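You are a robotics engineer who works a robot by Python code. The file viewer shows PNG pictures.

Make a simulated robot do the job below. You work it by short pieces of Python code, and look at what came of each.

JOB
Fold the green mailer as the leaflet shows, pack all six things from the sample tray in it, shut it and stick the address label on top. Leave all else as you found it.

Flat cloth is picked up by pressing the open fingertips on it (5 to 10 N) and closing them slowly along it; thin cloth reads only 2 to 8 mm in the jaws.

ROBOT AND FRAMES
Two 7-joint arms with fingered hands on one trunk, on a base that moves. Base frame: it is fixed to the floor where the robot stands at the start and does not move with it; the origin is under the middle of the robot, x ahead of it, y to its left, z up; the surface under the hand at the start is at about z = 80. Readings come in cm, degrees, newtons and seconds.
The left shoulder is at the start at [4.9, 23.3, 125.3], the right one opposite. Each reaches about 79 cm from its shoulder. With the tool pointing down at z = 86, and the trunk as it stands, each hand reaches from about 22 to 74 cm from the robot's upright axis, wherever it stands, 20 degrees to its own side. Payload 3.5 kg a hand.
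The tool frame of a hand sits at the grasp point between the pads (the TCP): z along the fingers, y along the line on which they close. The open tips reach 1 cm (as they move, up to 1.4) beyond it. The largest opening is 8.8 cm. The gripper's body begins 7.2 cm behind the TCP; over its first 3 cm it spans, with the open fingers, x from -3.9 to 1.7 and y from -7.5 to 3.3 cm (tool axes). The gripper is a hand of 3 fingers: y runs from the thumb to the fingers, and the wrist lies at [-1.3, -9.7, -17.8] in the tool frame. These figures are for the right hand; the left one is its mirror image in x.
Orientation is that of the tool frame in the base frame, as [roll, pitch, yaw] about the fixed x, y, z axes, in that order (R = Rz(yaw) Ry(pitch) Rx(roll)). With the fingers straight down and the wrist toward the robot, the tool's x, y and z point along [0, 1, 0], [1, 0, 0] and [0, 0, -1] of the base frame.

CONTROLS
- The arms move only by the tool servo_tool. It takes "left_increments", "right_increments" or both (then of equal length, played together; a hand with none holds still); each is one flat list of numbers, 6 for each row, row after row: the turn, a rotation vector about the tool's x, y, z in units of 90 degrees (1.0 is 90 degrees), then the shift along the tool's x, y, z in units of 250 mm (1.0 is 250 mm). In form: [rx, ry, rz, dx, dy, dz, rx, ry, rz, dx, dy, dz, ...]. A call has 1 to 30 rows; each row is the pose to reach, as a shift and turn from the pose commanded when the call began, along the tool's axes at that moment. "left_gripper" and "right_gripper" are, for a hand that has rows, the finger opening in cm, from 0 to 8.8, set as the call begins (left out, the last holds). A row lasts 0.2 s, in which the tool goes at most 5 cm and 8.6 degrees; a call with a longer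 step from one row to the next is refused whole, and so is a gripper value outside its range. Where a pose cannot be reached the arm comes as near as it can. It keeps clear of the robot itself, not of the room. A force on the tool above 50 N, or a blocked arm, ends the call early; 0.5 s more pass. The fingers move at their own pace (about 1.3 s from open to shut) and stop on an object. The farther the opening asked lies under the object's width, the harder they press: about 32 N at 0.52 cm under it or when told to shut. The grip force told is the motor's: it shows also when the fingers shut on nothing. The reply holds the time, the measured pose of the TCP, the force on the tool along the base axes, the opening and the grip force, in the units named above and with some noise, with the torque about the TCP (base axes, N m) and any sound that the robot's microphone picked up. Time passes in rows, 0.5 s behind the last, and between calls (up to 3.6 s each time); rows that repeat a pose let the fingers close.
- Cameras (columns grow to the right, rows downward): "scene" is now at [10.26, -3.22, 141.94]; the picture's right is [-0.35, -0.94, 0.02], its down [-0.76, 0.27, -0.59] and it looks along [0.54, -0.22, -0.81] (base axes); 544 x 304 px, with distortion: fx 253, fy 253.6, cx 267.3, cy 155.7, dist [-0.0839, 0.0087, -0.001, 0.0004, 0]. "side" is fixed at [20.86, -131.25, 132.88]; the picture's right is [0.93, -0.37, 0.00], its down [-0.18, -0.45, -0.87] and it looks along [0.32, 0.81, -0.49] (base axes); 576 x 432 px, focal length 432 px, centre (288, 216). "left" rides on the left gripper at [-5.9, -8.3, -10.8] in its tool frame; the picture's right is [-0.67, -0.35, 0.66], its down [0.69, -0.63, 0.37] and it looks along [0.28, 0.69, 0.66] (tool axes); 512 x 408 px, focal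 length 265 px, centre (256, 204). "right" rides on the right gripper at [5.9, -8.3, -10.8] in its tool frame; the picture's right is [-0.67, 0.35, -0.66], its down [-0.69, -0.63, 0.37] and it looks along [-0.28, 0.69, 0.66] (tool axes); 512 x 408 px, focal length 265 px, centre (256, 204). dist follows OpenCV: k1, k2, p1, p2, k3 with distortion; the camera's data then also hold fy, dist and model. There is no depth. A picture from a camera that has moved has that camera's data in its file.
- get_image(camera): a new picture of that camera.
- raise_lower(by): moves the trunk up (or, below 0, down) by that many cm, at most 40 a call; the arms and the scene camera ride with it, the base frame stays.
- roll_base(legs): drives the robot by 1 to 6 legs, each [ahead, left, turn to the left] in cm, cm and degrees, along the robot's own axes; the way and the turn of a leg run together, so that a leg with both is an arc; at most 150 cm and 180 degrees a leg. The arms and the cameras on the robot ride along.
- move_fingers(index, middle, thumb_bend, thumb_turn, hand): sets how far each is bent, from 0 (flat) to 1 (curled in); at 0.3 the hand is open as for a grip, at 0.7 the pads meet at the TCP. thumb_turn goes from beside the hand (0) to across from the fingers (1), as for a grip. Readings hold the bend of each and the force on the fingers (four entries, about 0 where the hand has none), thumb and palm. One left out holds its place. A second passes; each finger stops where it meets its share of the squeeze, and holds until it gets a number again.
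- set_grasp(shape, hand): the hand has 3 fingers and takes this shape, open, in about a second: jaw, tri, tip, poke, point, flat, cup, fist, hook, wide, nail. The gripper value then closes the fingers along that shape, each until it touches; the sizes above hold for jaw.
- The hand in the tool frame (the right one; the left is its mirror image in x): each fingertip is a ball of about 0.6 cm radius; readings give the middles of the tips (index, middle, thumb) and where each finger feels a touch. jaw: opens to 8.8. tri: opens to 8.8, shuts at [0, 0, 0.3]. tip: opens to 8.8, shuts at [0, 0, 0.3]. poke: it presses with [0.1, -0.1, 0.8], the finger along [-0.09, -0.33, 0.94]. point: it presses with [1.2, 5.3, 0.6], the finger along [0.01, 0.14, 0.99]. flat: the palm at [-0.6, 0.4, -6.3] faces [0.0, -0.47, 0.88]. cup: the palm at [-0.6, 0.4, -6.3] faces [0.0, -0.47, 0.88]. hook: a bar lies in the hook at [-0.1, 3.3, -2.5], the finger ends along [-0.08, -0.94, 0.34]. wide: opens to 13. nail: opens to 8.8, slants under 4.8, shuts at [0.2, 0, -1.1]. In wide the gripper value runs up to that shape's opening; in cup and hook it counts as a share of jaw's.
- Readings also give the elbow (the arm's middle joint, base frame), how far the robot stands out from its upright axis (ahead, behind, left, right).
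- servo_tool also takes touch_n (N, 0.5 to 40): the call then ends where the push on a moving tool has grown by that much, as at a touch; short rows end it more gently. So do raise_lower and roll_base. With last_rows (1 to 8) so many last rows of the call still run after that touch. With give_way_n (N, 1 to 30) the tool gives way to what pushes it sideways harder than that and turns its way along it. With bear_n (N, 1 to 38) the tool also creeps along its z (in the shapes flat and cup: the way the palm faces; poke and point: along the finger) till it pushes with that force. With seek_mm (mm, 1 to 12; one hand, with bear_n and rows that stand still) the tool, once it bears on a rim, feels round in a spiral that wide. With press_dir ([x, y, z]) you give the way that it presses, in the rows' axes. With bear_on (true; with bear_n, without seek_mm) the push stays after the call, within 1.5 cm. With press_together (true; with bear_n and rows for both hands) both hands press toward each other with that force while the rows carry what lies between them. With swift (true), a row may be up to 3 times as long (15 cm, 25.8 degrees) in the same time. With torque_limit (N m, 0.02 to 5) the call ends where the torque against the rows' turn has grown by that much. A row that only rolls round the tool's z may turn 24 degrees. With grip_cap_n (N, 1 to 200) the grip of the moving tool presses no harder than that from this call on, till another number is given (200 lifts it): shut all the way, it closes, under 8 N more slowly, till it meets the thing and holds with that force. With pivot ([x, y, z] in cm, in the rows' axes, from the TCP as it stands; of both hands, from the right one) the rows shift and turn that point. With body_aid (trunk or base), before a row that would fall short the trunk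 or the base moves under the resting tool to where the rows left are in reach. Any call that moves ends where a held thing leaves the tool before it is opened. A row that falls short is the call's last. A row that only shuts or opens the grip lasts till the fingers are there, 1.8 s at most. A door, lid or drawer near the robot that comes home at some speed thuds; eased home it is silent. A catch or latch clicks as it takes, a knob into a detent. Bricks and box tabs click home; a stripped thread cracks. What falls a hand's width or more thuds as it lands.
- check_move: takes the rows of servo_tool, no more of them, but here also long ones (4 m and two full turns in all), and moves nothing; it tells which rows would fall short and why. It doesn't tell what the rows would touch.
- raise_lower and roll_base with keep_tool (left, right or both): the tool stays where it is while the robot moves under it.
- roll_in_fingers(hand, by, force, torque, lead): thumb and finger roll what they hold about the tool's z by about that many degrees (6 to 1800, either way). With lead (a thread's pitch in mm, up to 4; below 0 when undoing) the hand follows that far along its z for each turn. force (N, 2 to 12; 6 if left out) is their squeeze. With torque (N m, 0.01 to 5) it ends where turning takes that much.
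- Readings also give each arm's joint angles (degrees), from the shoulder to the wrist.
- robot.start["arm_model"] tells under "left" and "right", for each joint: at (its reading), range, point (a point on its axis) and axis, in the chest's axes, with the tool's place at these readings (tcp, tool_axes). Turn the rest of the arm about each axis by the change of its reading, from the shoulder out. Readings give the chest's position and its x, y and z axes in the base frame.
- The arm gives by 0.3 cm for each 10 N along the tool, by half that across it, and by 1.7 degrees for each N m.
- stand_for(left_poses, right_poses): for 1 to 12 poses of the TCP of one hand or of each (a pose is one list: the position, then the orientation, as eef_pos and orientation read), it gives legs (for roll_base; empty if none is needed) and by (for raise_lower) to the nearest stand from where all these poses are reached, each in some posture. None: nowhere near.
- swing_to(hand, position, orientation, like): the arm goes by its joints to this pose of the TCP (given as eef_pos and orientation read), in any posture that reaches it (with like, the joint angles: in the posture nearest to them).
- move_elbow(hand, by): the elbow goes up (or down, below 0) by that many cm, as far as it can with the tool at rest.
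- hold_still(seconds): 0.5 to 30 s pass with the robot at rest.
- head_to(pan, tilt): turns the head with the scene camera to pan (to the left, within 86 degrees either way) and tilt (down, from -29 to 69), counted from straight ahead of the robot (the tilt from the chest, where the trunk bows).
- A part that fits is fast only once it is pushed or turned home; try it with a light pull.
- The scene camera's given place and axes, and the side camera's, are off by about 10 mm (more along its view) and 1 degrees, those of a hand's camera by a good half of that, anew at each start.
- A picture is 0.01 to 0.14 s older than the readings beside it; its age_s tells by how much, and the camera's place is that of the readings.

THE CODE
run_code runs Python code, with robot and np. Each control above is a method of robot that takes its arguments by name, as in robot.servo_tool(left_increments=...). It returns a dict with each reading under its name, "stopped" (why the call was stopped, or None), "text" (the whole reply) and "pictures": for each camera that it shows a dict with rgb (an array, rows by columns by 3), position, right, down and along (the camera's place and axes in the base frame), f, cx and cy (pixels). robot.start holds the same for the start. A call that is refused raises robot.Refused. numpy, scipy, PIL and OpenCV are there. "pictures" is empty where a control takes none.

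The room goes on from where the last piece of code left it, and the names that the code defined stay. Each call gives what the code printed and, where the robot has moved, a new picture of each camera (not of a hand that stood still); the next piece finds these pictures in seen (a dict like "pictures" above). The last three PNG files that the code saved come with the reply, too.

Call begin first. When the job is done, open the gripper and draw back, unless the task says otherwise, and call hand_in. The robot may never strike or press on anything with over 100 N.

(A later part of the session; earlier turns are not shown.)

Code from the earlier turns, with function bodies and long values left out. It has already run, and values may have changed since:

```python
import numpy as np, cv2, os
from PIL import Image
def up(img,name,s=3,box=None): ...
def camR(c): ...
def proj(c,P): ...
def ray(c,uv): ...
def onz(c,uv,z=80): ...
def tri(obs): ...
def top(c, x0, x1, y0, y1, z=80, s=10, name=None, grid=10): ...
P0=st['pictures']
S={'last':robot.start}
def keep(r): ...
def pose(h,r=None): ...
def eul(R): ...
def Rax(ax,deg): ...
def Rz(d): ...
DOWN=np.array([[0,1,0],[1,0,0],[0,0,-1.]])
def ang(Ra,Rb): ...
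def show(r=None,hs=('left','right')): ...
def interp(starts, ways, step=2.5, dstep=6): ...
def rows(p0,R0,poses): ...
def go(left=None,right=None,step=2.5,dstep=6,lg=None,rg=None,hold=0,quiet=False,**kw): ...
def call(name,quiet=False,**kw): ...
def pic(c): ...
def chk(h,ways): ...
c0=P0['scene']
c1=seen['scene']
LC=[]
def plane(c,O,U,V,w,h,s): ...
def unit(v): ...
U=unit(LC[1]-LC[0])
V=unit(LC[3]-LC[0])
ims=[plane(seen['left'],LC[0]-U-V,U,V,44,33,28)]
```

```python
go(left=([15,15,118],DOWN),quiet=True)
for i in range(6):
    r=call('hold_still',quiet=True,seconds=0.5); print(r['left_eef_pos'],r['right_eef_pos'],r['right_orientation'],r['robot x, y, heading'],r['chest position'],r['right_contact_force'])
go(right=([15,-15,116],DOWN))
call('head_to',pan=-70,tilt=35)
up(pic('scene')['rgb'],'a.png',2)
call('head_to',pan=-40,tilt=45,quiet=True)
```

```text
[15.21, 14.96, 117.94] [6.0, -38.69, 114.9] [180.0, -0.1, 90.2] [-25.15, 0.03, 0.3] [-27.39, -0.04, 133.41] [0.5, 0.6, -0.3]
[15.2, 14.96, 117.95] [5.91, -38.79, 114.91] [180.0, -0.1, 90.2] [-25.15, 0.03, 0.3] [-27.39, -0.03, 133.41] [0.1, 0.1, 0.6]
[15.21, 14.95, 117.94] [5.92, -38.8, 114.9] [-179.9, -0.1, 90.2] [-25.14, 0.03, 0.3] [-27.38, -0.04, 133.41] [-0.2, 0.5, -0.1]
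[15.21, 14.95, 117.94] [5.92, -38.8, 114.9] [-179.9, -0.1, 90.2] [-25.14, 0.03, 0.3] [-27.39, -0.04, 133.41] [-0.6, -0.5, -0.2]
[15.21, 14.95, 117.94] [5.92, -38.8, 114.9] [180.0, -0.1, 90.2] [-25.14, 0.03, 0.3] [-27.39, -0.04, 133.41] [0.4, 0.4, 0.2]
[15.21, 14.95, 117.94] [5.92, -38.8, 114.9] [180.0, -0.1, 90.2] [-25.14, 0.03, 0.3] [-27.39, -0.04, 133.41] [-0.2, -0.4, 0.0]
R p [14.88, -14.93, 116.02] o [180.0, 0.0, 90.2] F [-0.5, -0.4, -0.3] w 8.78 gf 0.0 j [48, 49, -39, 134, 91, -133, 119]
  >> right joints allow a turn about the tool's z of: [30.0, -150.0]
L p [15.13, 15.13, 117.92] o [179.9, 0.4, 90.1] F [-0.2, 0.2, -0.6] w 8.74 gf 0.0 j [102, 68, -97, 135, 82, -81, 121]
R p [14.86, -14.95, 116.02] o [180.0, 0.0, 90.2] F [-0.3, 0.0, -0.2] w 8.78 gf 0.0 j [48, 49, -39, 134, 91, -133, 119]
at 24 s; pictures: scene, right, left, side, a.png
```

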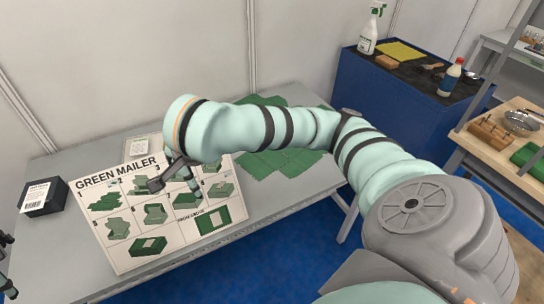

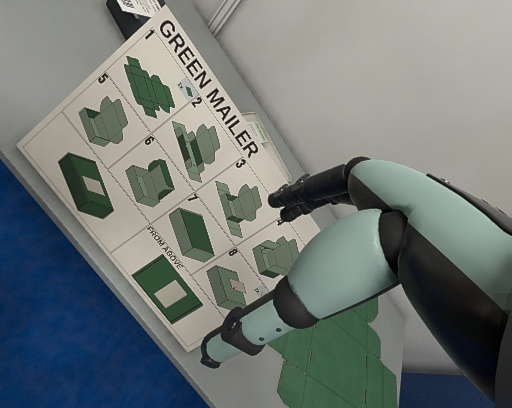

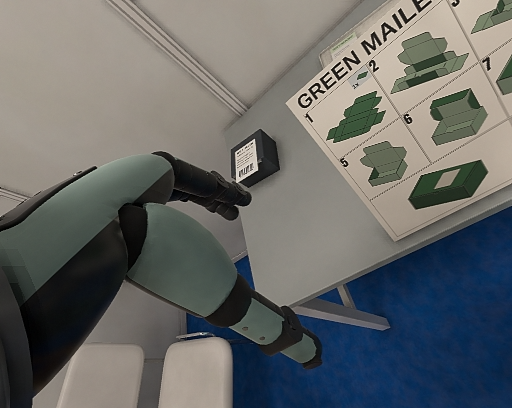

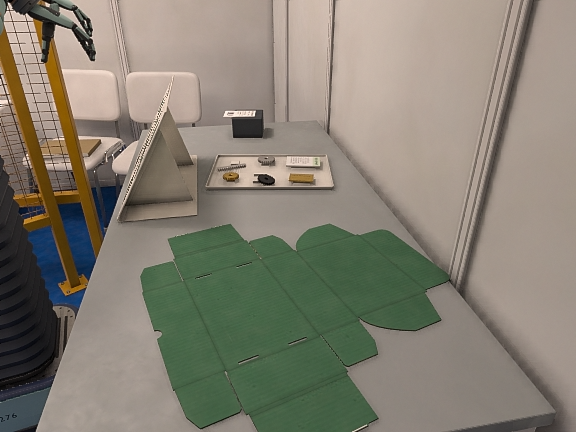

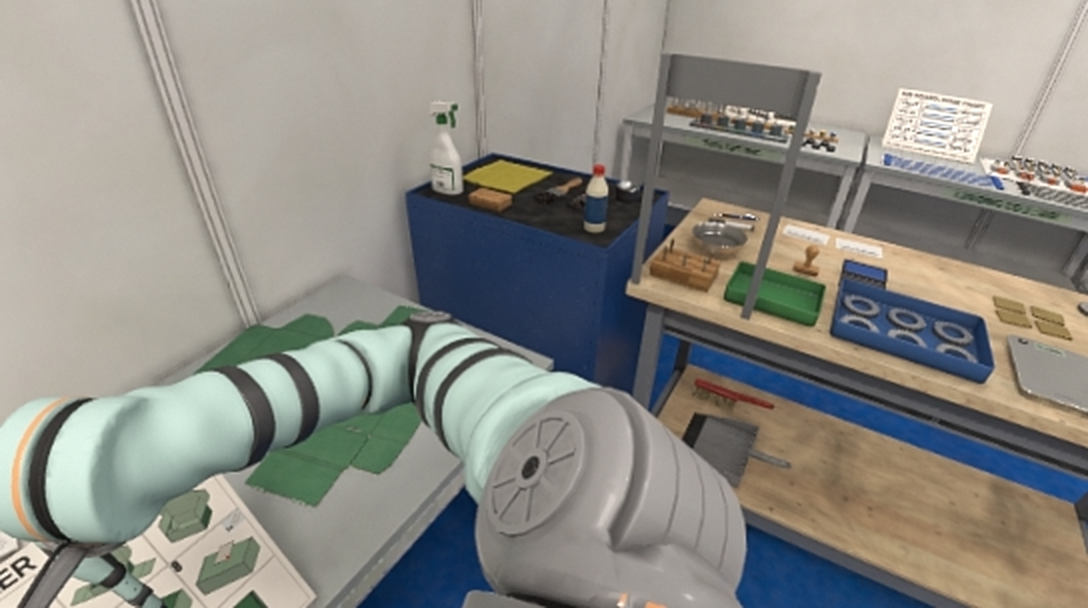

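```python
call('head_to',pan=-85,tilt=40,quiet=True)
cA=pic('scene')
call('roll_base',legs=[[0,-25,0]])
cB=pic('scene')
up(cA['rgb'],'a.png',2);up(cB['rgb'],'b.png',2)
```

```text
L p [15.19, -10.14, 117.9] o [-180.0, 0.3, 90.3] F [0.0, 0.4, -0.2] w 8.74 gf 0.1 j [102, 68, -97, 135, 82, -81, 121]
R p [14.99, -40.09, 116.02] o [180.0, -0.2, 90.3] F [0.0, 0.7, -0.1] w 8.78 gf 0.0 j [48, 49, -39, 134, 91, -133, 119]
at 28 s; pictures: scene, right, left, side, a.png, b.png
```

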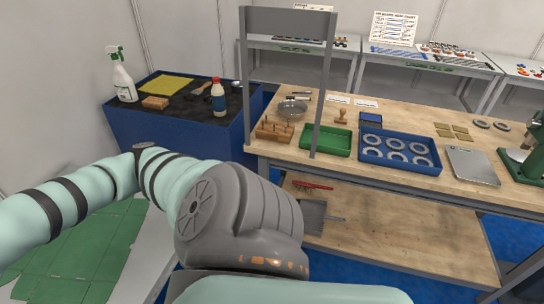

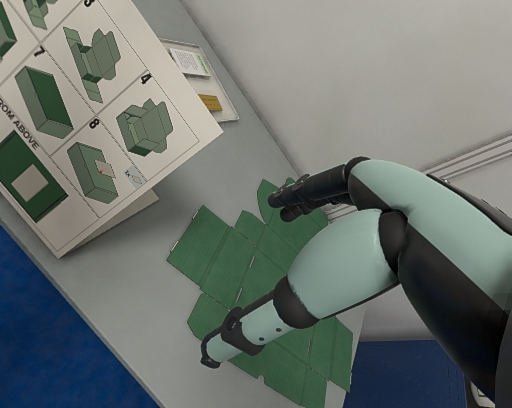

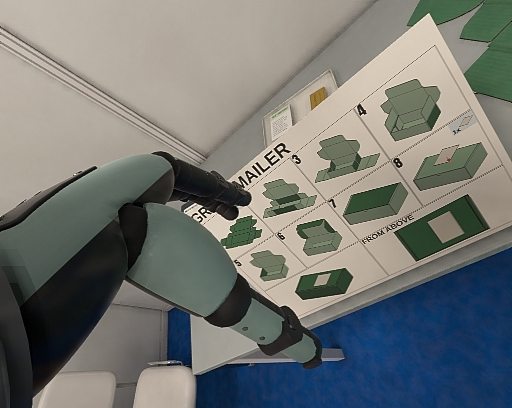

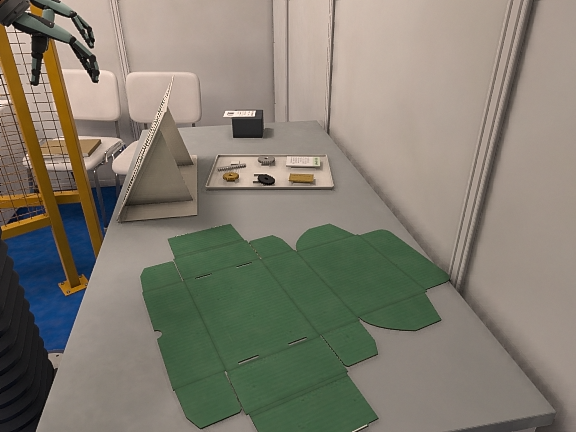

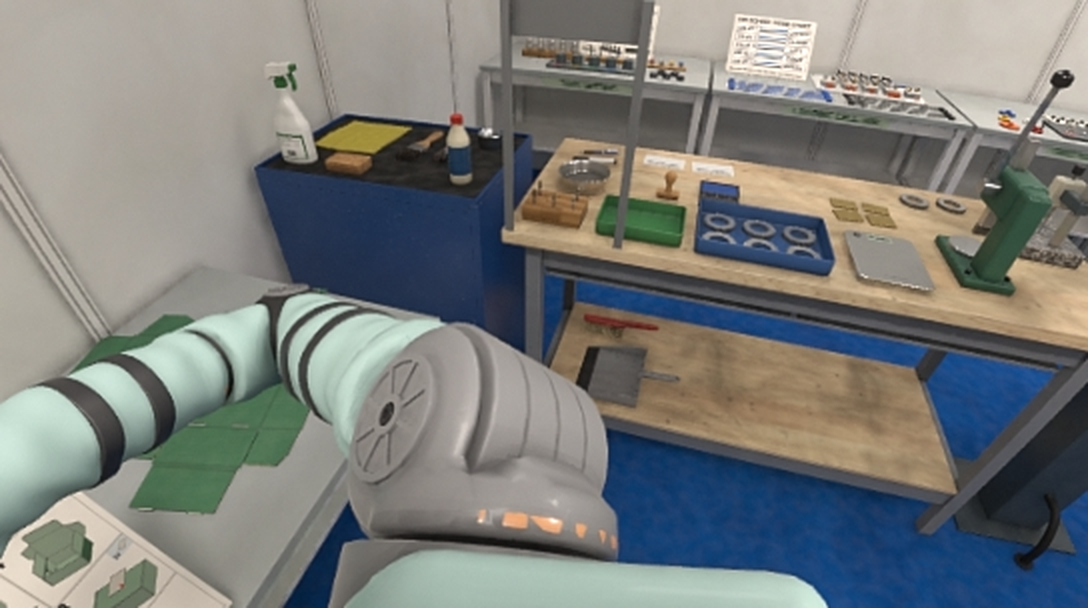

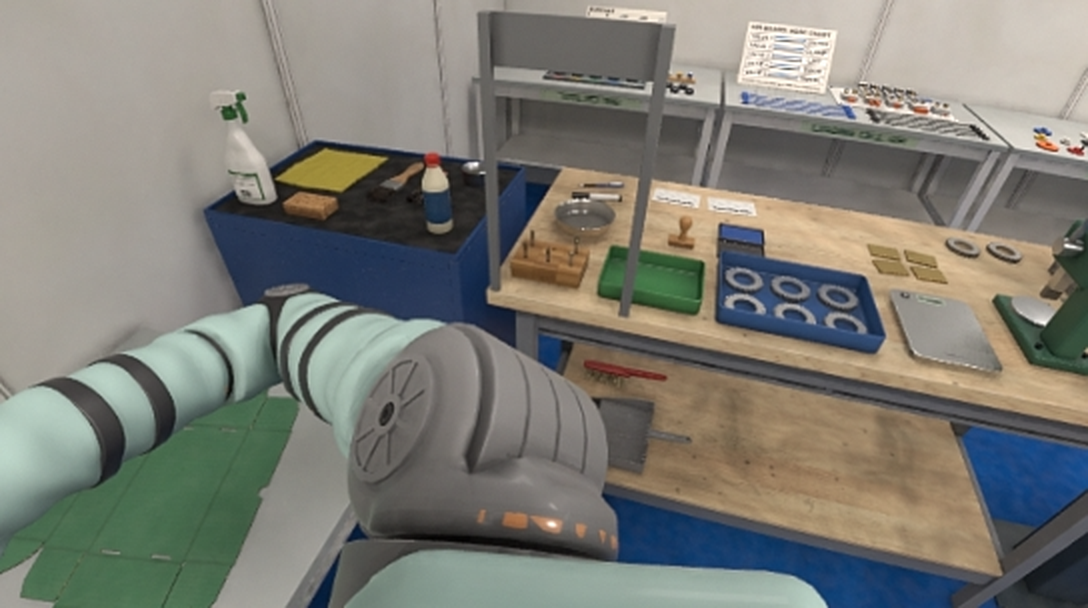

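```python
for n,a,b in [('bench corner',(502,230),(488,291)),('post2 base',(618,247),(625,315)),('cab front',(478,196),(458,254)),('cab back',(257,166),(205,209)),('spray top',(281,63),(229,92)),('bottle top',(456,115),(432,155))]:
    print(n,tri([(cA,np.array(a)/2),(cB,np.array(b)/2)]))
print(onz(cA,(463,266),0))
print(S['last']['stands out'],S['last']['robot x, y, heading'])
for uv in [(555,414),(318,121),(40,432),(119,221)]: print(onz(P0['side'],uv,80))
```

```text
bench corner (array([  -7.11, -118.15,   88.67]), [np.float64(0.16572781959853858), np.float64(0.1657278195985471)])
post2 base (array([ -35.57, -112.28,   89.4 ]), [np.float64(0.1074931948806148), np.float64(0.10749319488061822)])
cab front (array([  -1.67, -117.52,   98.06]), [np.float64(0.12343766195587129), np.float64(0.12343766195587201)])
cab back (array([  63.64, -132.26,   97.08]), [np.float64(0.05287041027477228), np.float64(0.052870410274799495)])
spray top (array([  54.1 , -142.34,  121.58]), [np.float64(0.0855656409869571), np.float64(0.08556564098699519)])
bottle top (array([   5.81, -132.77,  111.98]), [np.float64(0.0753755832859455), np.float64(0.0753755832859443)])
[-147.72  -93.05    0.  ]
[46.3, 24.8, 49.6, 49.9] [-24.42, -24.78, 0.1]
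[  69.32 -108.97   80.  ]
[96.98 26.57 80.  ]
[  3.64 -85.72  80.  ]
[ 16.3  -30.46  80.  ]
at 28 s; pictures: none, as the robot has not moved
```

```python
call('roll_base',legs=[[0,-37,0],[7,0,0]])
call('head_to',pan=-8,tilt=52,quiet=True)
r=S['last'];print(r['robot x, y, heading'],r['stands out'],r['left_elbow'],r['right_elbow'])
```

```text
L p [22.78, -46.88, 117.76] o [-179.8, 0.4, 90.3] F [0.8, -0.2, 0.3] w 8.74 gf 0.1 j [102, 68, -97, 135, 82, -81, 121]
R p [22.65, -77.09, 115.81] o [-179.7, -0.1, 90.1] F [-0.4, 0.1, -0.9] w 8.78 gf 0.1 j [48, 49, -39, 134, 91, -133, 119]
[-17.61, -61.87, 0.2] [46.4, 25.8, 50.0, 49.6] [6.37, -19.13, 145.97] [6.73, -104.0, 122.79]
at 33 s; pictures: scene, right, left, side
```

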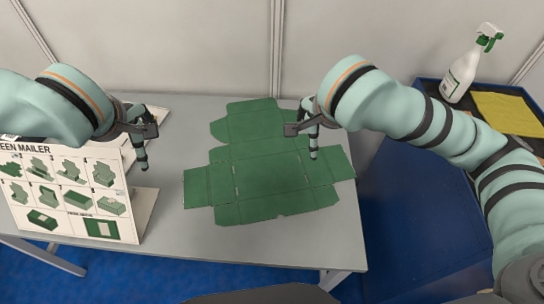

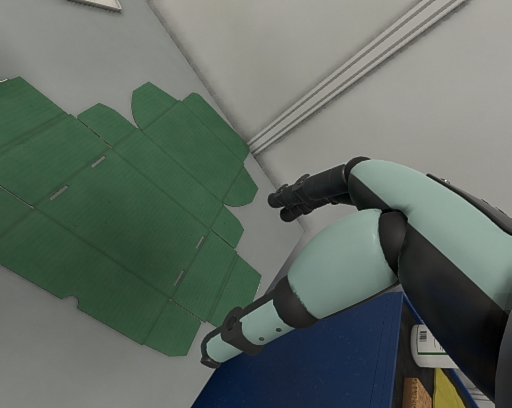

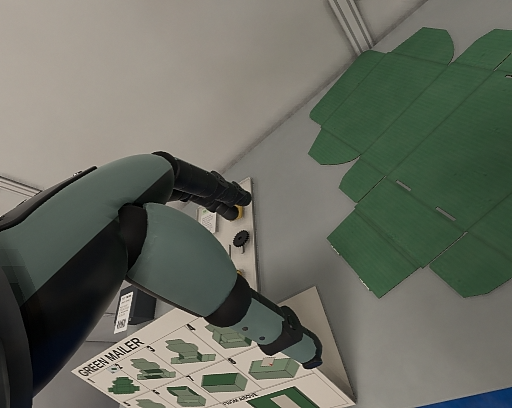

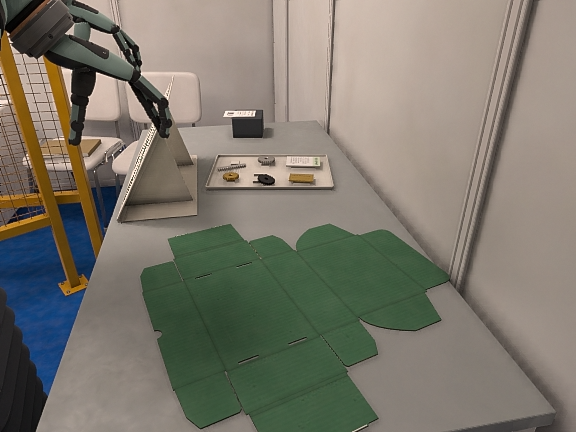

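```python
go(right=([33,-88,106],DOWN))
tiles=[]
for sh,g in [('jaw',8.8),('jaw',0),('nail',4.0),('nail',0.0),('poke',None),('point',None),('flat',None),('hook',None),('wide',None)]:
    call('set_grasp',quiet=True,shape=sh,hand='right')
    if g is not None: go(right=([33,-88,106],DOWN),rg=g,hold=6,quiet=True)
    c=pic('side'); r=S['last']; p,R=pose('right')
    im=plane(c,p+R@np.array([0,-13,-17]),R[:,1],R[:,2],25,20,18)
    for gy in range(-10,12,5):
        for gz in range(-15,3,5): cv2.drawMarker(im,(int((gy+13)*18),int((gz+17)*18)),(255,0,0),cv2.MARKER_CROSS,7,1)
    for t in r['right_fingertips']: cv2.circle(im,(int((t[1]+13)*18),int((t[2]+17)*18)),11,(255,255,0),1)
    cv2.putText(im,sh+str(g),(5,15),0,.6,(255,255,0),2); tiles.append(im)
    print(sh,g,r['right_bend'],r['right_fingertips'],r['right_grip_width'])
Image.fromarray(np.vstack([np.hstack(tiles[i:i+3]) for i in (0,3,6)])).save('a.png')
```

```text
R p [32.83, -88.04, 106.03] o [179.8, -0.2, 89.8] F [-0.6, 0.5, 0.2] w 8.78 gf 0.0 j [31, 48, -27, 107, 62, -93, 69]
  >> right joints allow a turn about the tool's z of: [130.0, -280.0]
jaw 8.8 [0.3, 0.3, 0.3, 0.97] [[0.57, 4.87, 0.16], [-0.95, 5.02, 0.25], [0.01, -5.04, 0.08]] 8.78
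jaw 0 [0.52, 0.54, 0.52, 1.0] [[0.54, 2.51, 0.4], [-0.86, 2.4, 0.27], [0.0, -2.48, 0.28]] 3.85
nail 4.0 [0.59, 0.93, 0.39, 1.0] [[0.06, 2.6, -1.17], [-0.84, -0.37, -3.93], [0.0, -2.65, -1.12]] 4.13
nail 0.0 [0.59, 0.93, 0.38, 1.0] [[-0.02, 2.62, -1.07], [-0.84, -0.37, -3.93], [0.11, -2.28, -1.09]] 4.13
poke None [0.7, 0.91, 1.0, 0.94] [[0.13, 0.43, 0.23], [-0.73, -0.27, -3.68], [0.91, 0.03, -3.35]] 0.02
point None [0.29, 0.96, 0.96, 0.59] [[1.1, 4.93, 0.18], [-0.84, -0.7, -4.27], [1.61, 2.88, -2.3]] 0.02
flat None [0.04, 0.06, 0.33, 0.1] [[0.86, 7.65, -1.53], [-0.88, 8.19, -0.89], [3.51, 4.73, -3.95]] 0.02
hook None [0.58, 0.5, 0.35, 0.16] [[0.75, 2.94, -1.33], [-0.94, 3.35, -0.73], [3.95, 4.29, -3.48]] 3.99
wide None [0.14, 0.19, 0.0, 0.79] [[0.48, 7.07, -1.19], [-0.88, 6.57, -0.97], [0.49, -6.42, -0.67]] 10.82
at 53 s; pictures: scene, right, side, a.png
```

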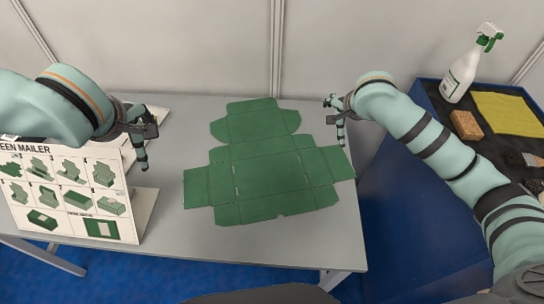

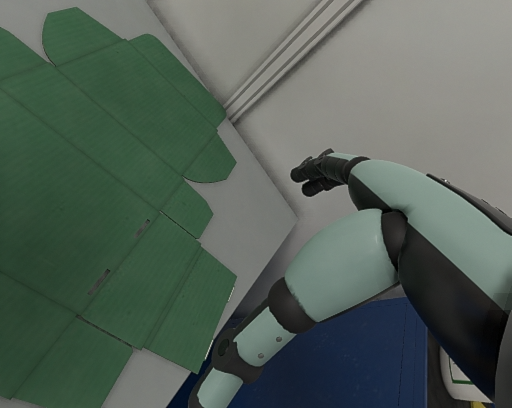

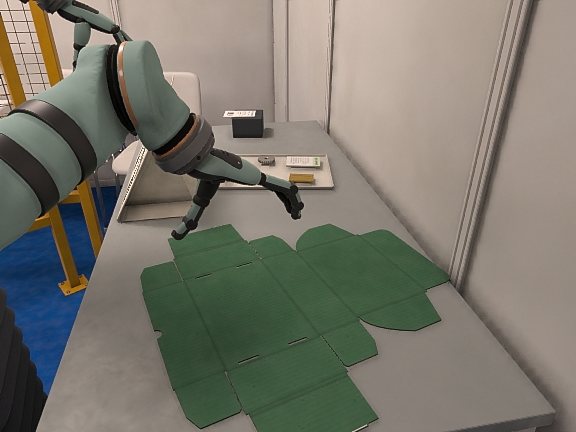

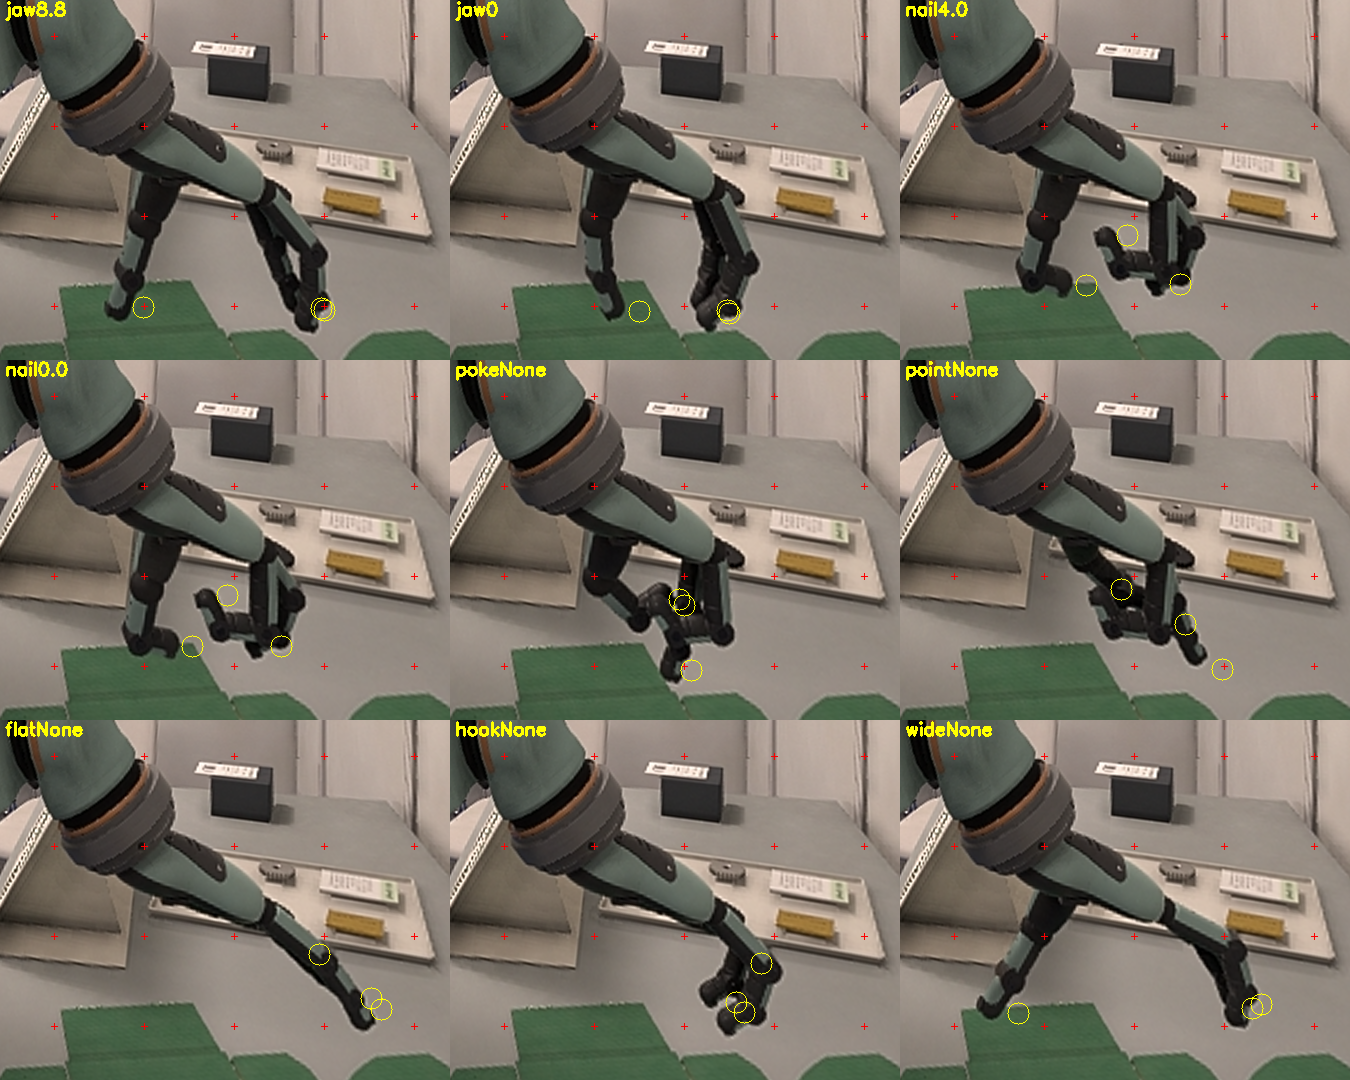

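```python
def grip(h,g,n=1,quiet=True,**kw):
    r=keep(robot.servo_tool(**{h+'_increments':[0.]*6*n,h+'_gripper':g},**kw))
    if not quiet: show(r,(h,))
    return r
call('set_grasp',quiet=True,shape='nail',hand='right')
r=grip('right',0); print(r['time_s'],r['right_grip_width'],r['right_fingertips'],r['stopped'])
r=grip('right',0); print(r['time_s'],r['right_grip_width'],r['right_fingertips'],r['stopped'])
r=grip('right',0); print(r['text'])
r=grip('right',3.0); print(r['time_s'],r['right_grip_width'],r['right_fingertips'],r['stopped'])
cs=pic('side');cr=pic('right')
up(cs['rgb'],'a.png',7,(170,140,300,250)); up(cr['rgb'],'b.png',4,(180,130,420,370))
```

```text
57.3 0.0 [[0.38, 0.37, -1.08], [-0.72, -0.3, -3.86], [0.2, -0.58, -1.13]] None
58.0 0.0 [[0.4, 0.19, -1.11], [-0.68, -0.28, -4.48], [0.16, -0.46, -1.19]] None
time_s: 58.5
left_eef_pos: [22.31, -47.0, 117.95]
left_orientation: [180.0, 0.4, 90.3]
left_contact_force: [0.2, -0.4, 0.7]
left_mean force: [0.43, 0.19, 0.26]
left_moment: [-0.04, 0.04, -0.01]
left_grip_width: 8.74
left_finger_force: 0.0
left_shape: jaw
left_bend: [0.3, 0.3, 0.3, 0.97]
left_finger forces: [0.0, 0.0, 0.0, 0.0, 0.0, 0.0]
left_fingertips: [[-0.45, 4.89, 0.2], [0.89, 4.9, 0.29], [0.06, -5.03, 0.04]]
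left_joint angles: [102.6, 68.2, -97.8, 135.3, 82.0, -81.5, 121.7]
left_elbow: [6.15, -19.12, 145.82]
right_eef_pos: [33.08, -87.82, 105.99]
right_orientation: [179.8, -0.3, 89.8]
right_contact_force: [0.2, -0.2, 0.1]
right_mean force: [-0.55, -0.04, 0.25]
right_moment: [0.0, 0.01, -0.03]
right_grip_width: 0.0
right_finger_force: 32.3
right_shape: nail
right_bend: [0.76, 1.0, 0.55, 1.0]
right_finger forces: [0.0, 0.0, 0.1, 0.0, 0.0, 0.0]
right_fingertips: [[0.4, 0.19, -1.11], [-0.61, -0.25, -4.82], [0.19, -0.5, -1.11]]
right_joint angles: [31.3, 48.1, -27.3, 107.0, 62.6, -93.3, 69.3]
right_elbow: [0.62, -106.11, 117.54]
right joints allow a turn about the tool's z of: [130.0, -280.0]
trunk travel left (down, up): [-40.6, 4.9]
robot x, y, heading: [-17.61, -61.87, 0.2]
stands out: [54.5, 25.8, 49.9, 51.8]
chest position: [-19.93, -62.25, 133.12]
chest axes: [[0.9999, 0.0046, -0.0093], [-0.0046, 1.0, 0.0003], [0.0093, -0.0002, 1.0]]
head pan, tilt: [-7.9, 51.9]
59.5 2.99 [[0.16, 2.15, -1.03], [-0.71, -0.31, -3.87], [0.06, -2.11, -1.09]] None
at 60 s; pictures: scene, right, side, a.png, b.png
```

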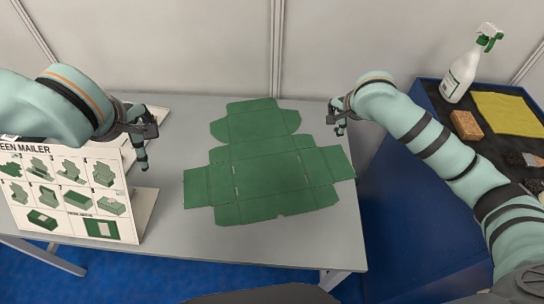

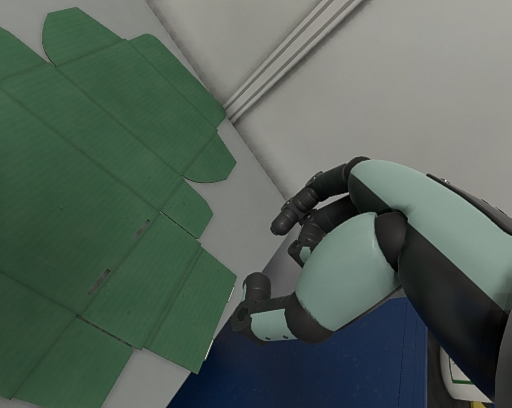

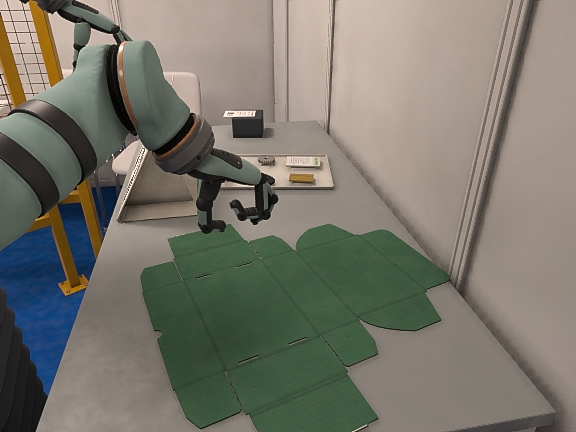

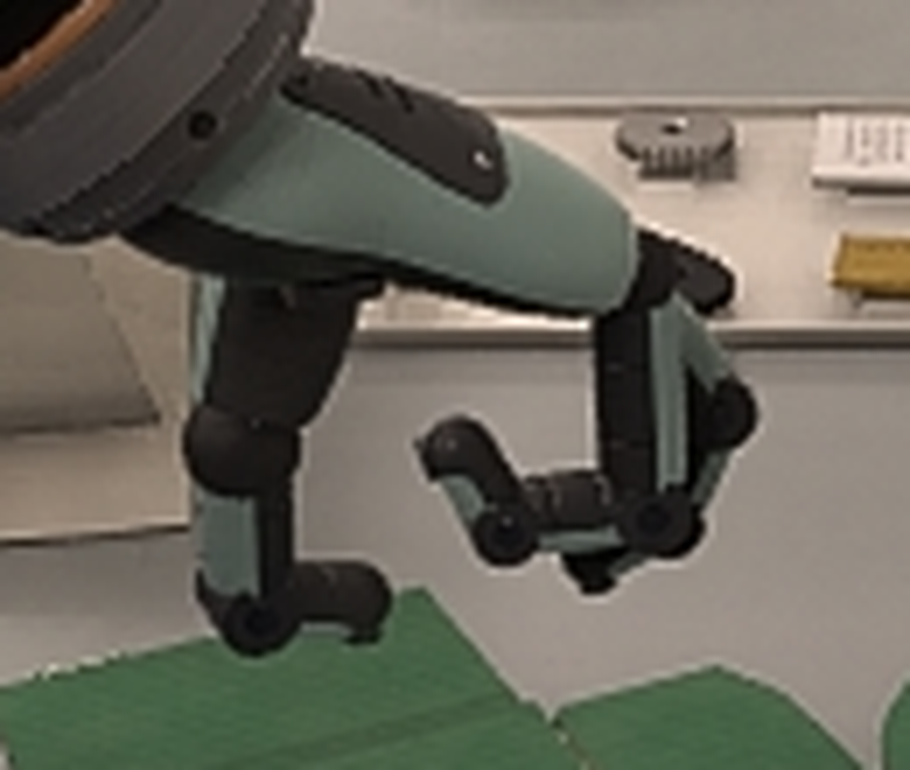

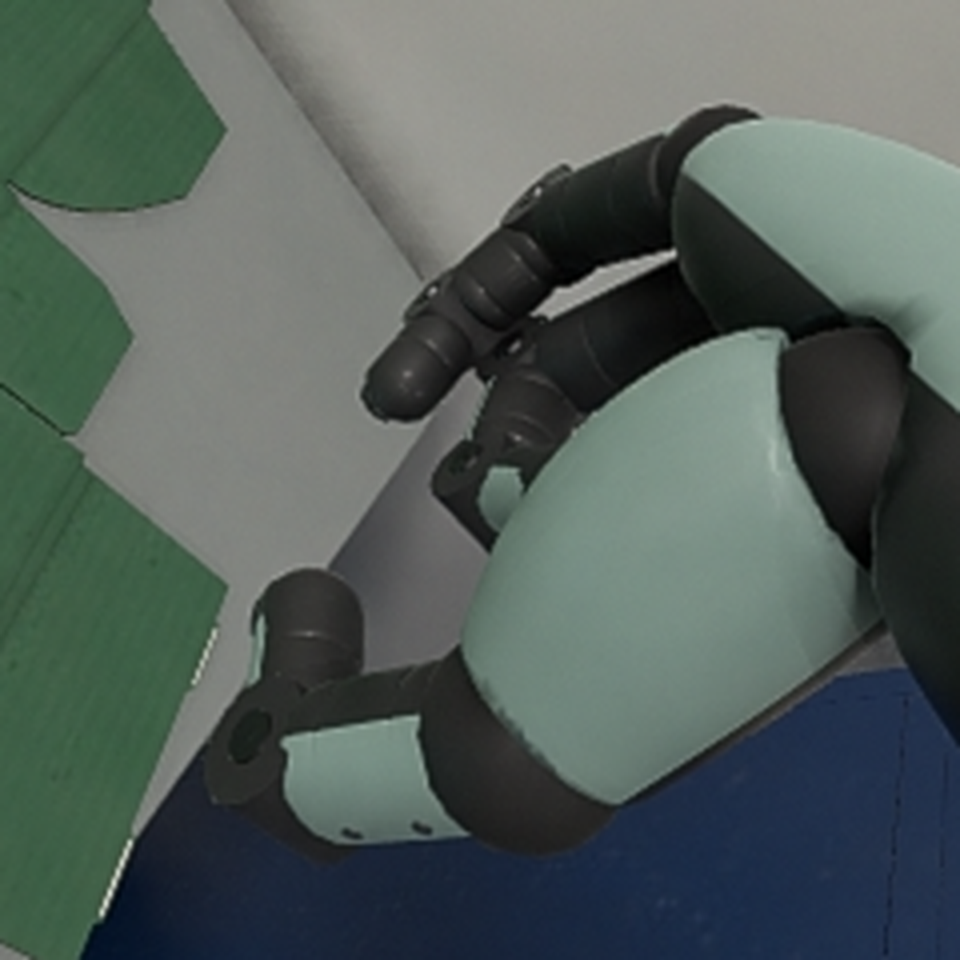

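```python
call('set_grasp',quiet=True,shape='poke',hand='right')
def tips(h,r=None):
    r=r or S['last']; p,R=pose(h,r); return p+np.array(r[h+'_fingertips'])@R.T
def touch(h,d,n=2.0,step=0.25,quiet=True,**kw):
    p,R=pose(h); return go(**{h:(p+np.array(d,float),R)},step=step,touch_n=n,quiet=quiet,**kw)
CAL=[]
go(right=([33,-80,100],DOWN),quiet=True); CAL.append(('right',pic('right'),pose('right'))); CAL.append(('side',pic('side'),tips('right')));CAL.append(('scene',pic('scene'),tips('right')))
for xy in [(16,-72),(24,-72),(37,-72)]:
    go(right=([*xy,88],DOWN),quiet=True)
    go(right=([*xy,83.5],DOWN),quiet=True)
    r=touch('right',[0,0,-5],2,step=0.2)
    print(xy,r['stopped'],r['right_eef_pos'],r['right_contact_force'],tips('right')[0],r['right_finger forces'],r['right_fingertips'][0])
    r=call('hold_still',quiet=True,seconds=1); print('   ',r['right_mean force'],tips('right')[0])
    CAL.append(('right',pic('right'),pose('right'))); CAL.append(('side',pic('side'),tips('right')));CAL.append(('scene',pic('scene'),tips('right')))
    go(right=([*xy,88],DOWN),quiet=True)
show()
```

```text
(16, -72) stopped in row 16 (right hand): the force on the tool changed by as much as was asked; the commanded pose now lies on the row's line, as far along as the tool got [16.25, -71.85, 80.76] [-0.5, -0.8, 1.8] [ 16.2  -71.67  80.64] [2.0, 0.0, 0.0, 0.0, 0.0, 0.0] [0.18, -0.05, 0.12]
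    [-0.87, -0.23, 2.02] [ 16.45 -71.64  80.46]
(24, -72) stopped in row 14 (right hand): the force on the tool changed by as much as was asked; the commanded pose now lies on the row's line, as far along as the tool got [23.91, -71.91, 81.17] [-1.7, 0.1, 2.0] [ 23.67 -71.65  80.92] [1.5, 0.0, 0.0, 0.0, 0.0, 0.0] [0.26, -0.24, 0.25]
    [-0.45, -0.1, 1.36] [ 23.94 -71.71  80.87]
(37, -72) stopped in row 14 (right hand): the force on the tool changed by as much as was asked; the commanded pose now lies on the row's line, as far along as the tool got [37.08, -71.82, 81.31] [-0.1, 0.0, -0.8] [ 37.01 -71.61  81.1 ] [0.1, 0.1, 0.0, 0.0, 0.0, 0.0] [0.21, -0.07, 0.21]
    [0.05, 0.03, -0.27] [ 36.98 -71.63  81.12]
L p [22.31, -46.73, 118.03] o [180.0, 0.4, 90.3] F [0.0, -0.2, -0.1] w 8.74 gf 0.0 j [102, 68, -97, 135, 82, -81, 121]
R p [37.18, -72.03, 87.92] o [179.6, 0.0, 90.2] F [-0.3, -0.4, -0.2] w 0.0 gf 0.1 j [38, 17, -46, 67, 29, -66, 70]
  >> right joints allow a turn about the tool's z of: [60.0, -80.0]
at 87 s; pictures: scene, right, side
```

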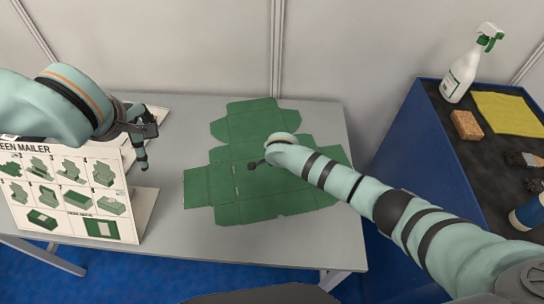

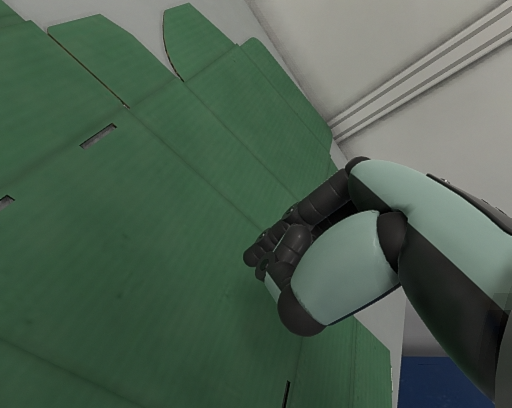

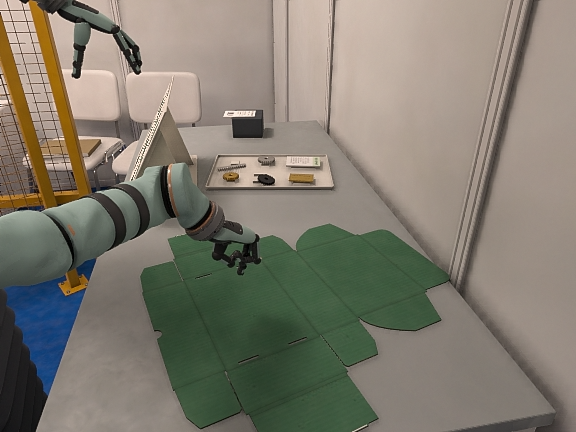

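```python
VW=[]
for p in ([30,-85,108],[42,-83,104]):
    go(right=(p,DOWN),quiet=True); VW.append(('right',pic('right'),pose('right')))
go(right=([30,-88,108],DOWN),quiet=True)
for p in ([30,-55,110],):
    go(left=(p,DOWN),quiet=True); VW.append(('left',pic('left'),pose('left')))
top(VW[0][1],15,82,-105,-38,80.3,16,'a.png',5)
top(VW[2][1],15,82,-105,-38,80.3,16,'b.png',5);show()
```

```text
L p [29.95, -54.99, 109.96] o [-180.0, 0.0, 89.9] F [0.1, 0.2, -0.4] w 8.74 gf 0.0 j [93, 44, -98, 110, 73, -78, 121]
R p [29.93, -87.91, 108.14] o [-180.0, -0.3, 90.1] F [0.9, -1.0, 0.0] w 0.0 gf 0.2 j [28, 50, -23, 115, 67, -100, 73]
  >> left joints allow a turn about the tool's z of: [50.0, -90.0]
at 96 s; pictures: scene, right, left, side, a.png, b.png
```

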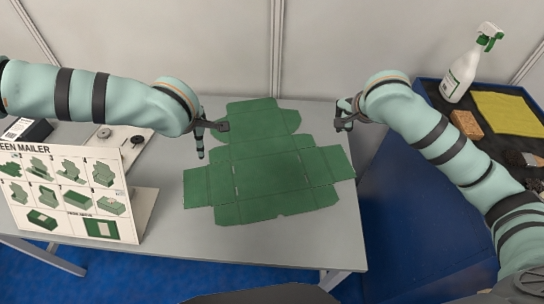

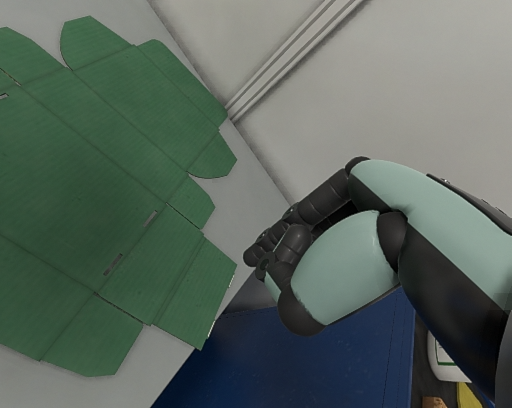

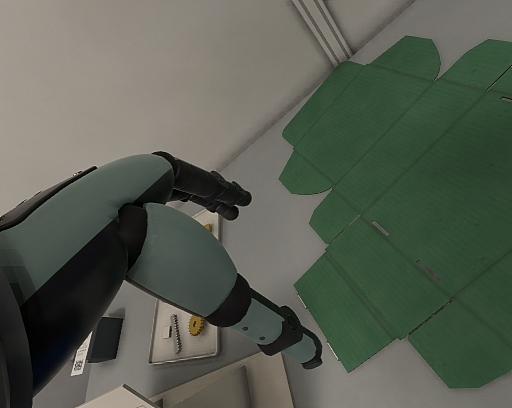

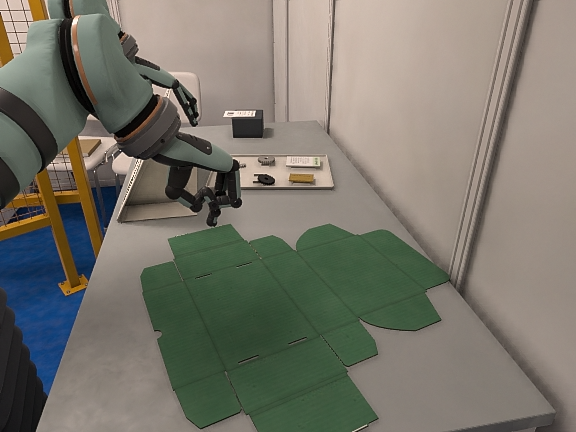

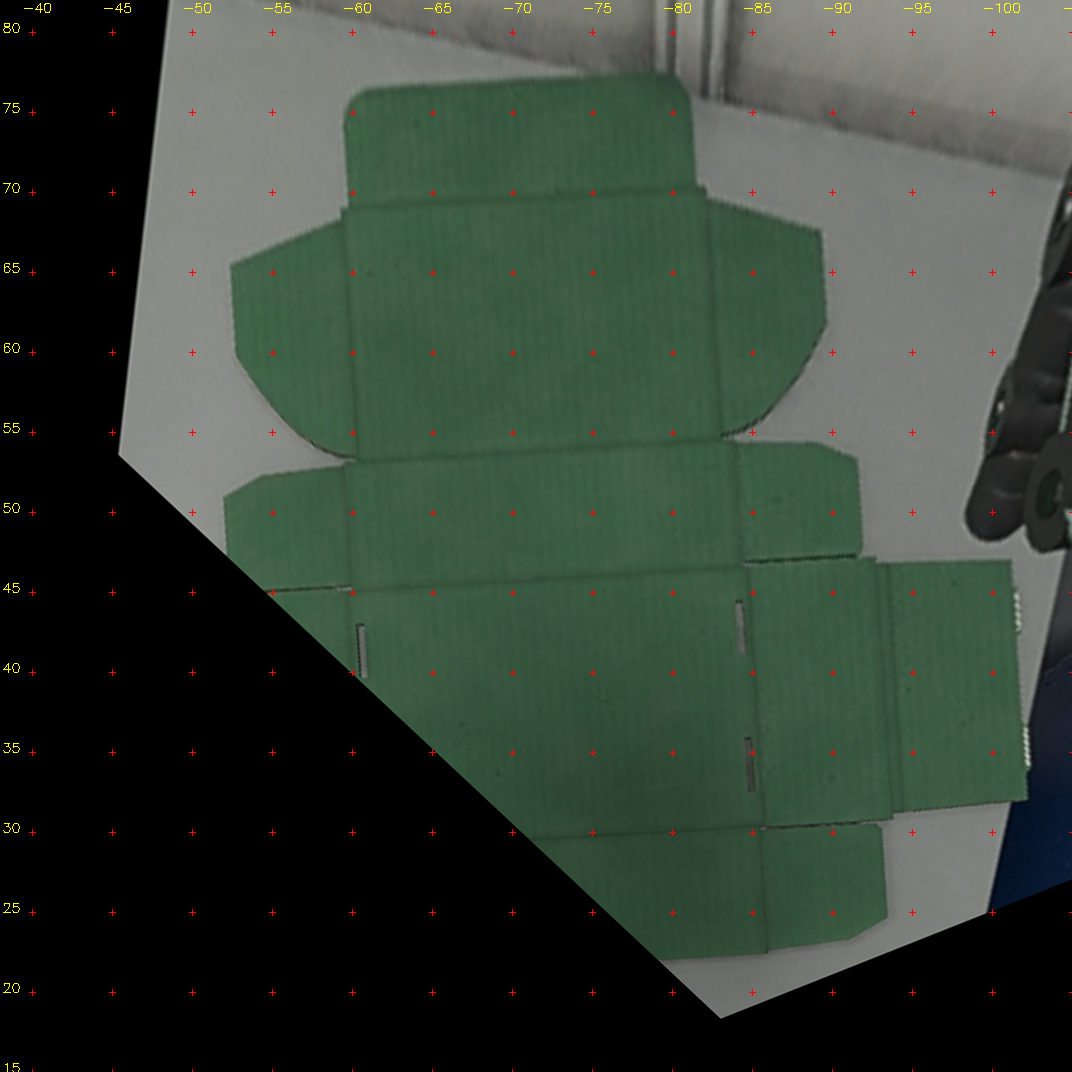

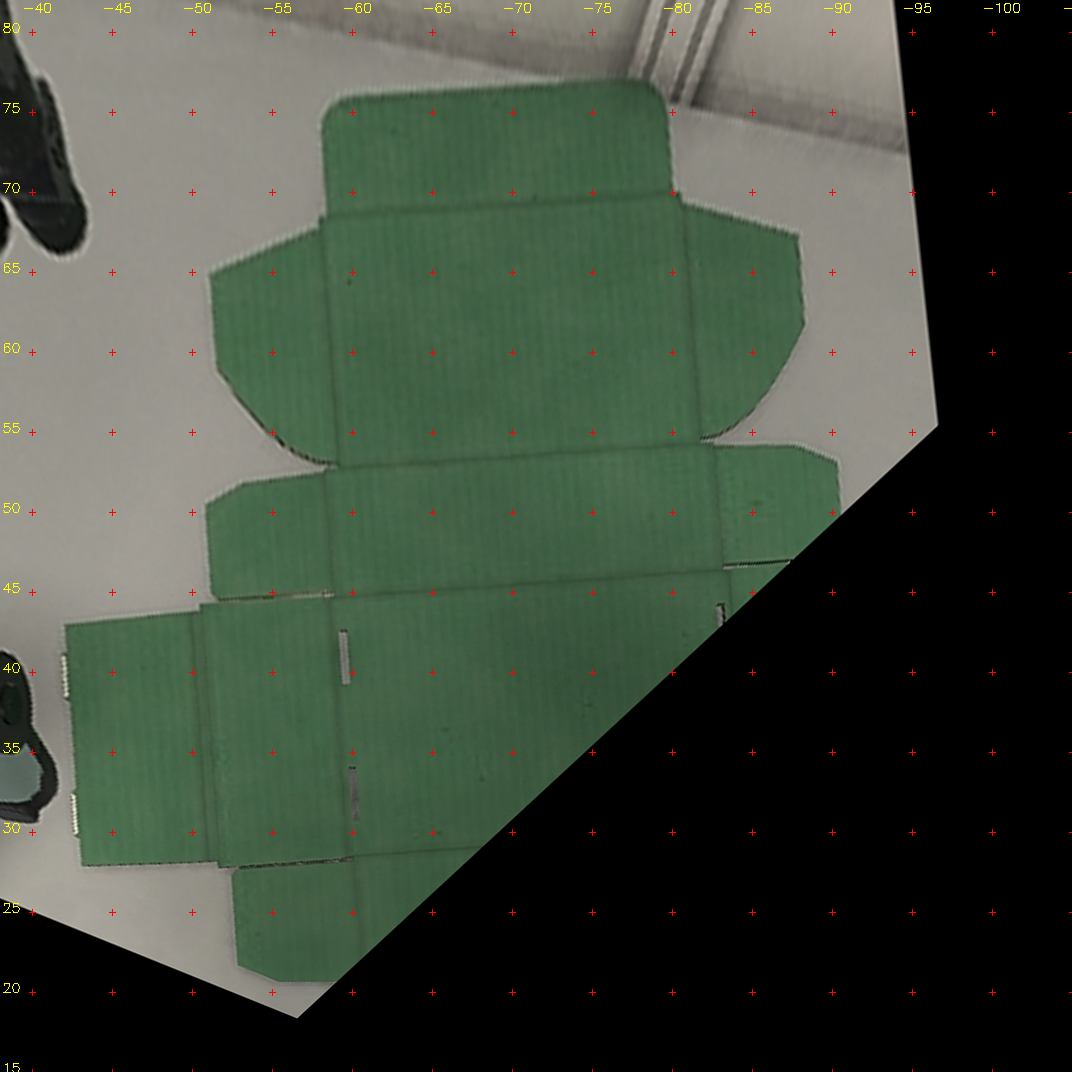

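```python
def grab(h):
    c=pic(h); VW.append((h,c,pose(h)))
grab('right')
go(left=([28,-45,116],DOWN),quiet=True)
for p,yaw in (([38,-72,104],35),([45,-72,98],60),([34,-82,100],15),([28,-80,100],-25)):
    print(chk('right',[(p,Rz(yaw)@DOWN)])[:150])
    go(right=(p,Rz(yaw)@DOWN)); grab('right')
go(right=([26,-90,110],DOWN),quiet=True)
for p,yaw in (([38,-64,106],-35),([45,-66,100],-60),([34,-58,102],-15)):
    print(chk('left',[(p,Rz(yaw)@DOWN)])[:150])
    go(left=(p,Rz(yaw)@DOWN)); grab('left')
go(left=([28,-45,116],DOWN),quiet=True)
SC=pic('scene');SD=pic('side')
```

```text
every row is in reach
right fingertips at the last pose, as now bent (base frame): [[38.0, -72.0, 103.8], [38.3, -73.0, 108.0], [37.7, -71.9, 107.4]]
R p [38.09, -72.03, 103.98] o [-179.7, 0.4, 124.8] F [-0.5, 0.1, 0.1] w 0.0 gf 0.1 j [46, 29, -36, 84, 68, -79, 30]
  >> right joints allow a turn about the tool's z of: [130.0, -80.0]
every row is in reach
right fingertips at the last pose, as now bent (base frame): [[44.9, -72.0, 97.8], [45.6, -72.8, 102.0], [44.5, -72.1, 101.4]]
R p [45.02, -72.04, 97.99] o [179.6, 0.0, 150.1] F [0.9, 0.3, -0.3] w 0.0 gf 0.0 j [63, 13, -29, 24, 91, -67, -39]
  >> right joints allow a turn about the tool's z of: [110.0, 0.0]
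every row is in reach
right fingertips at the last pose, as now bent (base frame): [[34.0, -81.9, 99.8], [33.9, -82.9, 104.0], [33.7, -81.6, 103.4]]
R p [33.95, -82.11, 100.16] o [179.8, -0.3, 104.8] F [-0.6, -0.1, -0.3] w 0.0 gf 0.1 j [30, 39, -31, 98, 56, -80, 49]
  >> right joints allow a turn about the tool's z of: [130.0, -120.0]
every row is in reach
right fingertips at the last pose, as now bent (base frame): [[28.1, -79.8, 99.7], [27.5, -80.5, 103.9], [28.1, -79.4, 103.3]]
R p [27.99, -79.89, 99.87] o [-179.8, 0.3, 65.0] F [-0.2, -0.3, -0.4] w 0.0 gf 0.1 j [22, 21, -29, 109, 40, -122, 101]
  >> right joints allow a turn about the tool's z of: [50.0, -320.0]
every row is in reach
left fingertips at the last pose, as now bent (base frame): [[41.9, -67.1, 105.9], [42.8, -66.0, 105.8], [34.1, -61.1, 106.0]]
L p [38.11, -63.98, 106.05] o [179.9, -0.1, 55.5] F [0.4, -0.6, -0.2] w 8.74 gf 0.0 j [87, 28, -94, 75, 80, -44, 56]
  >> left joints allow a turn about the tool's z of: [60.0, -90.0]
left hand would fall short: row 1 (row 1: the arm is stretched; short by 1.7 cm and 5.0 degrees; the last pose is in reach with the trunk moved by -20
L p [44.02, -65.6, 101.02] o [-179.9, 0.4, 34.1] F [-1.0, -0.7, 0.4] w 8.79 gf 0.1 j [77, 1, -63, 14, 112, -54, -27]
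  >> left hand out of reach, approached as far as the arm can: row 5 (row 5: the arm is stretched; short by 1.7 cm and 4.0 degrees) | left joints allow a turn about the tool's z of: [0.0, 0.0]
every row is in reach
left fingertips at the last pose, as now bent (base frame): [[38.4, -59.7, 101.9], [38.9, -58.4, 101.8], [29.0, -56.7, 101.9]]
L p [33.7, -57.88, 102.2] o [179.4, 0.2, 75.0] F [0.3, -0.2, -0.6] w 8.79 gf 0.1 j [73, 36, -85, 93, 59, -66, 92]
  >> left joints allow a turn about the tool's z of: [30.0, -70.0]
at 115 s; pictures: scene, right, left, side
```

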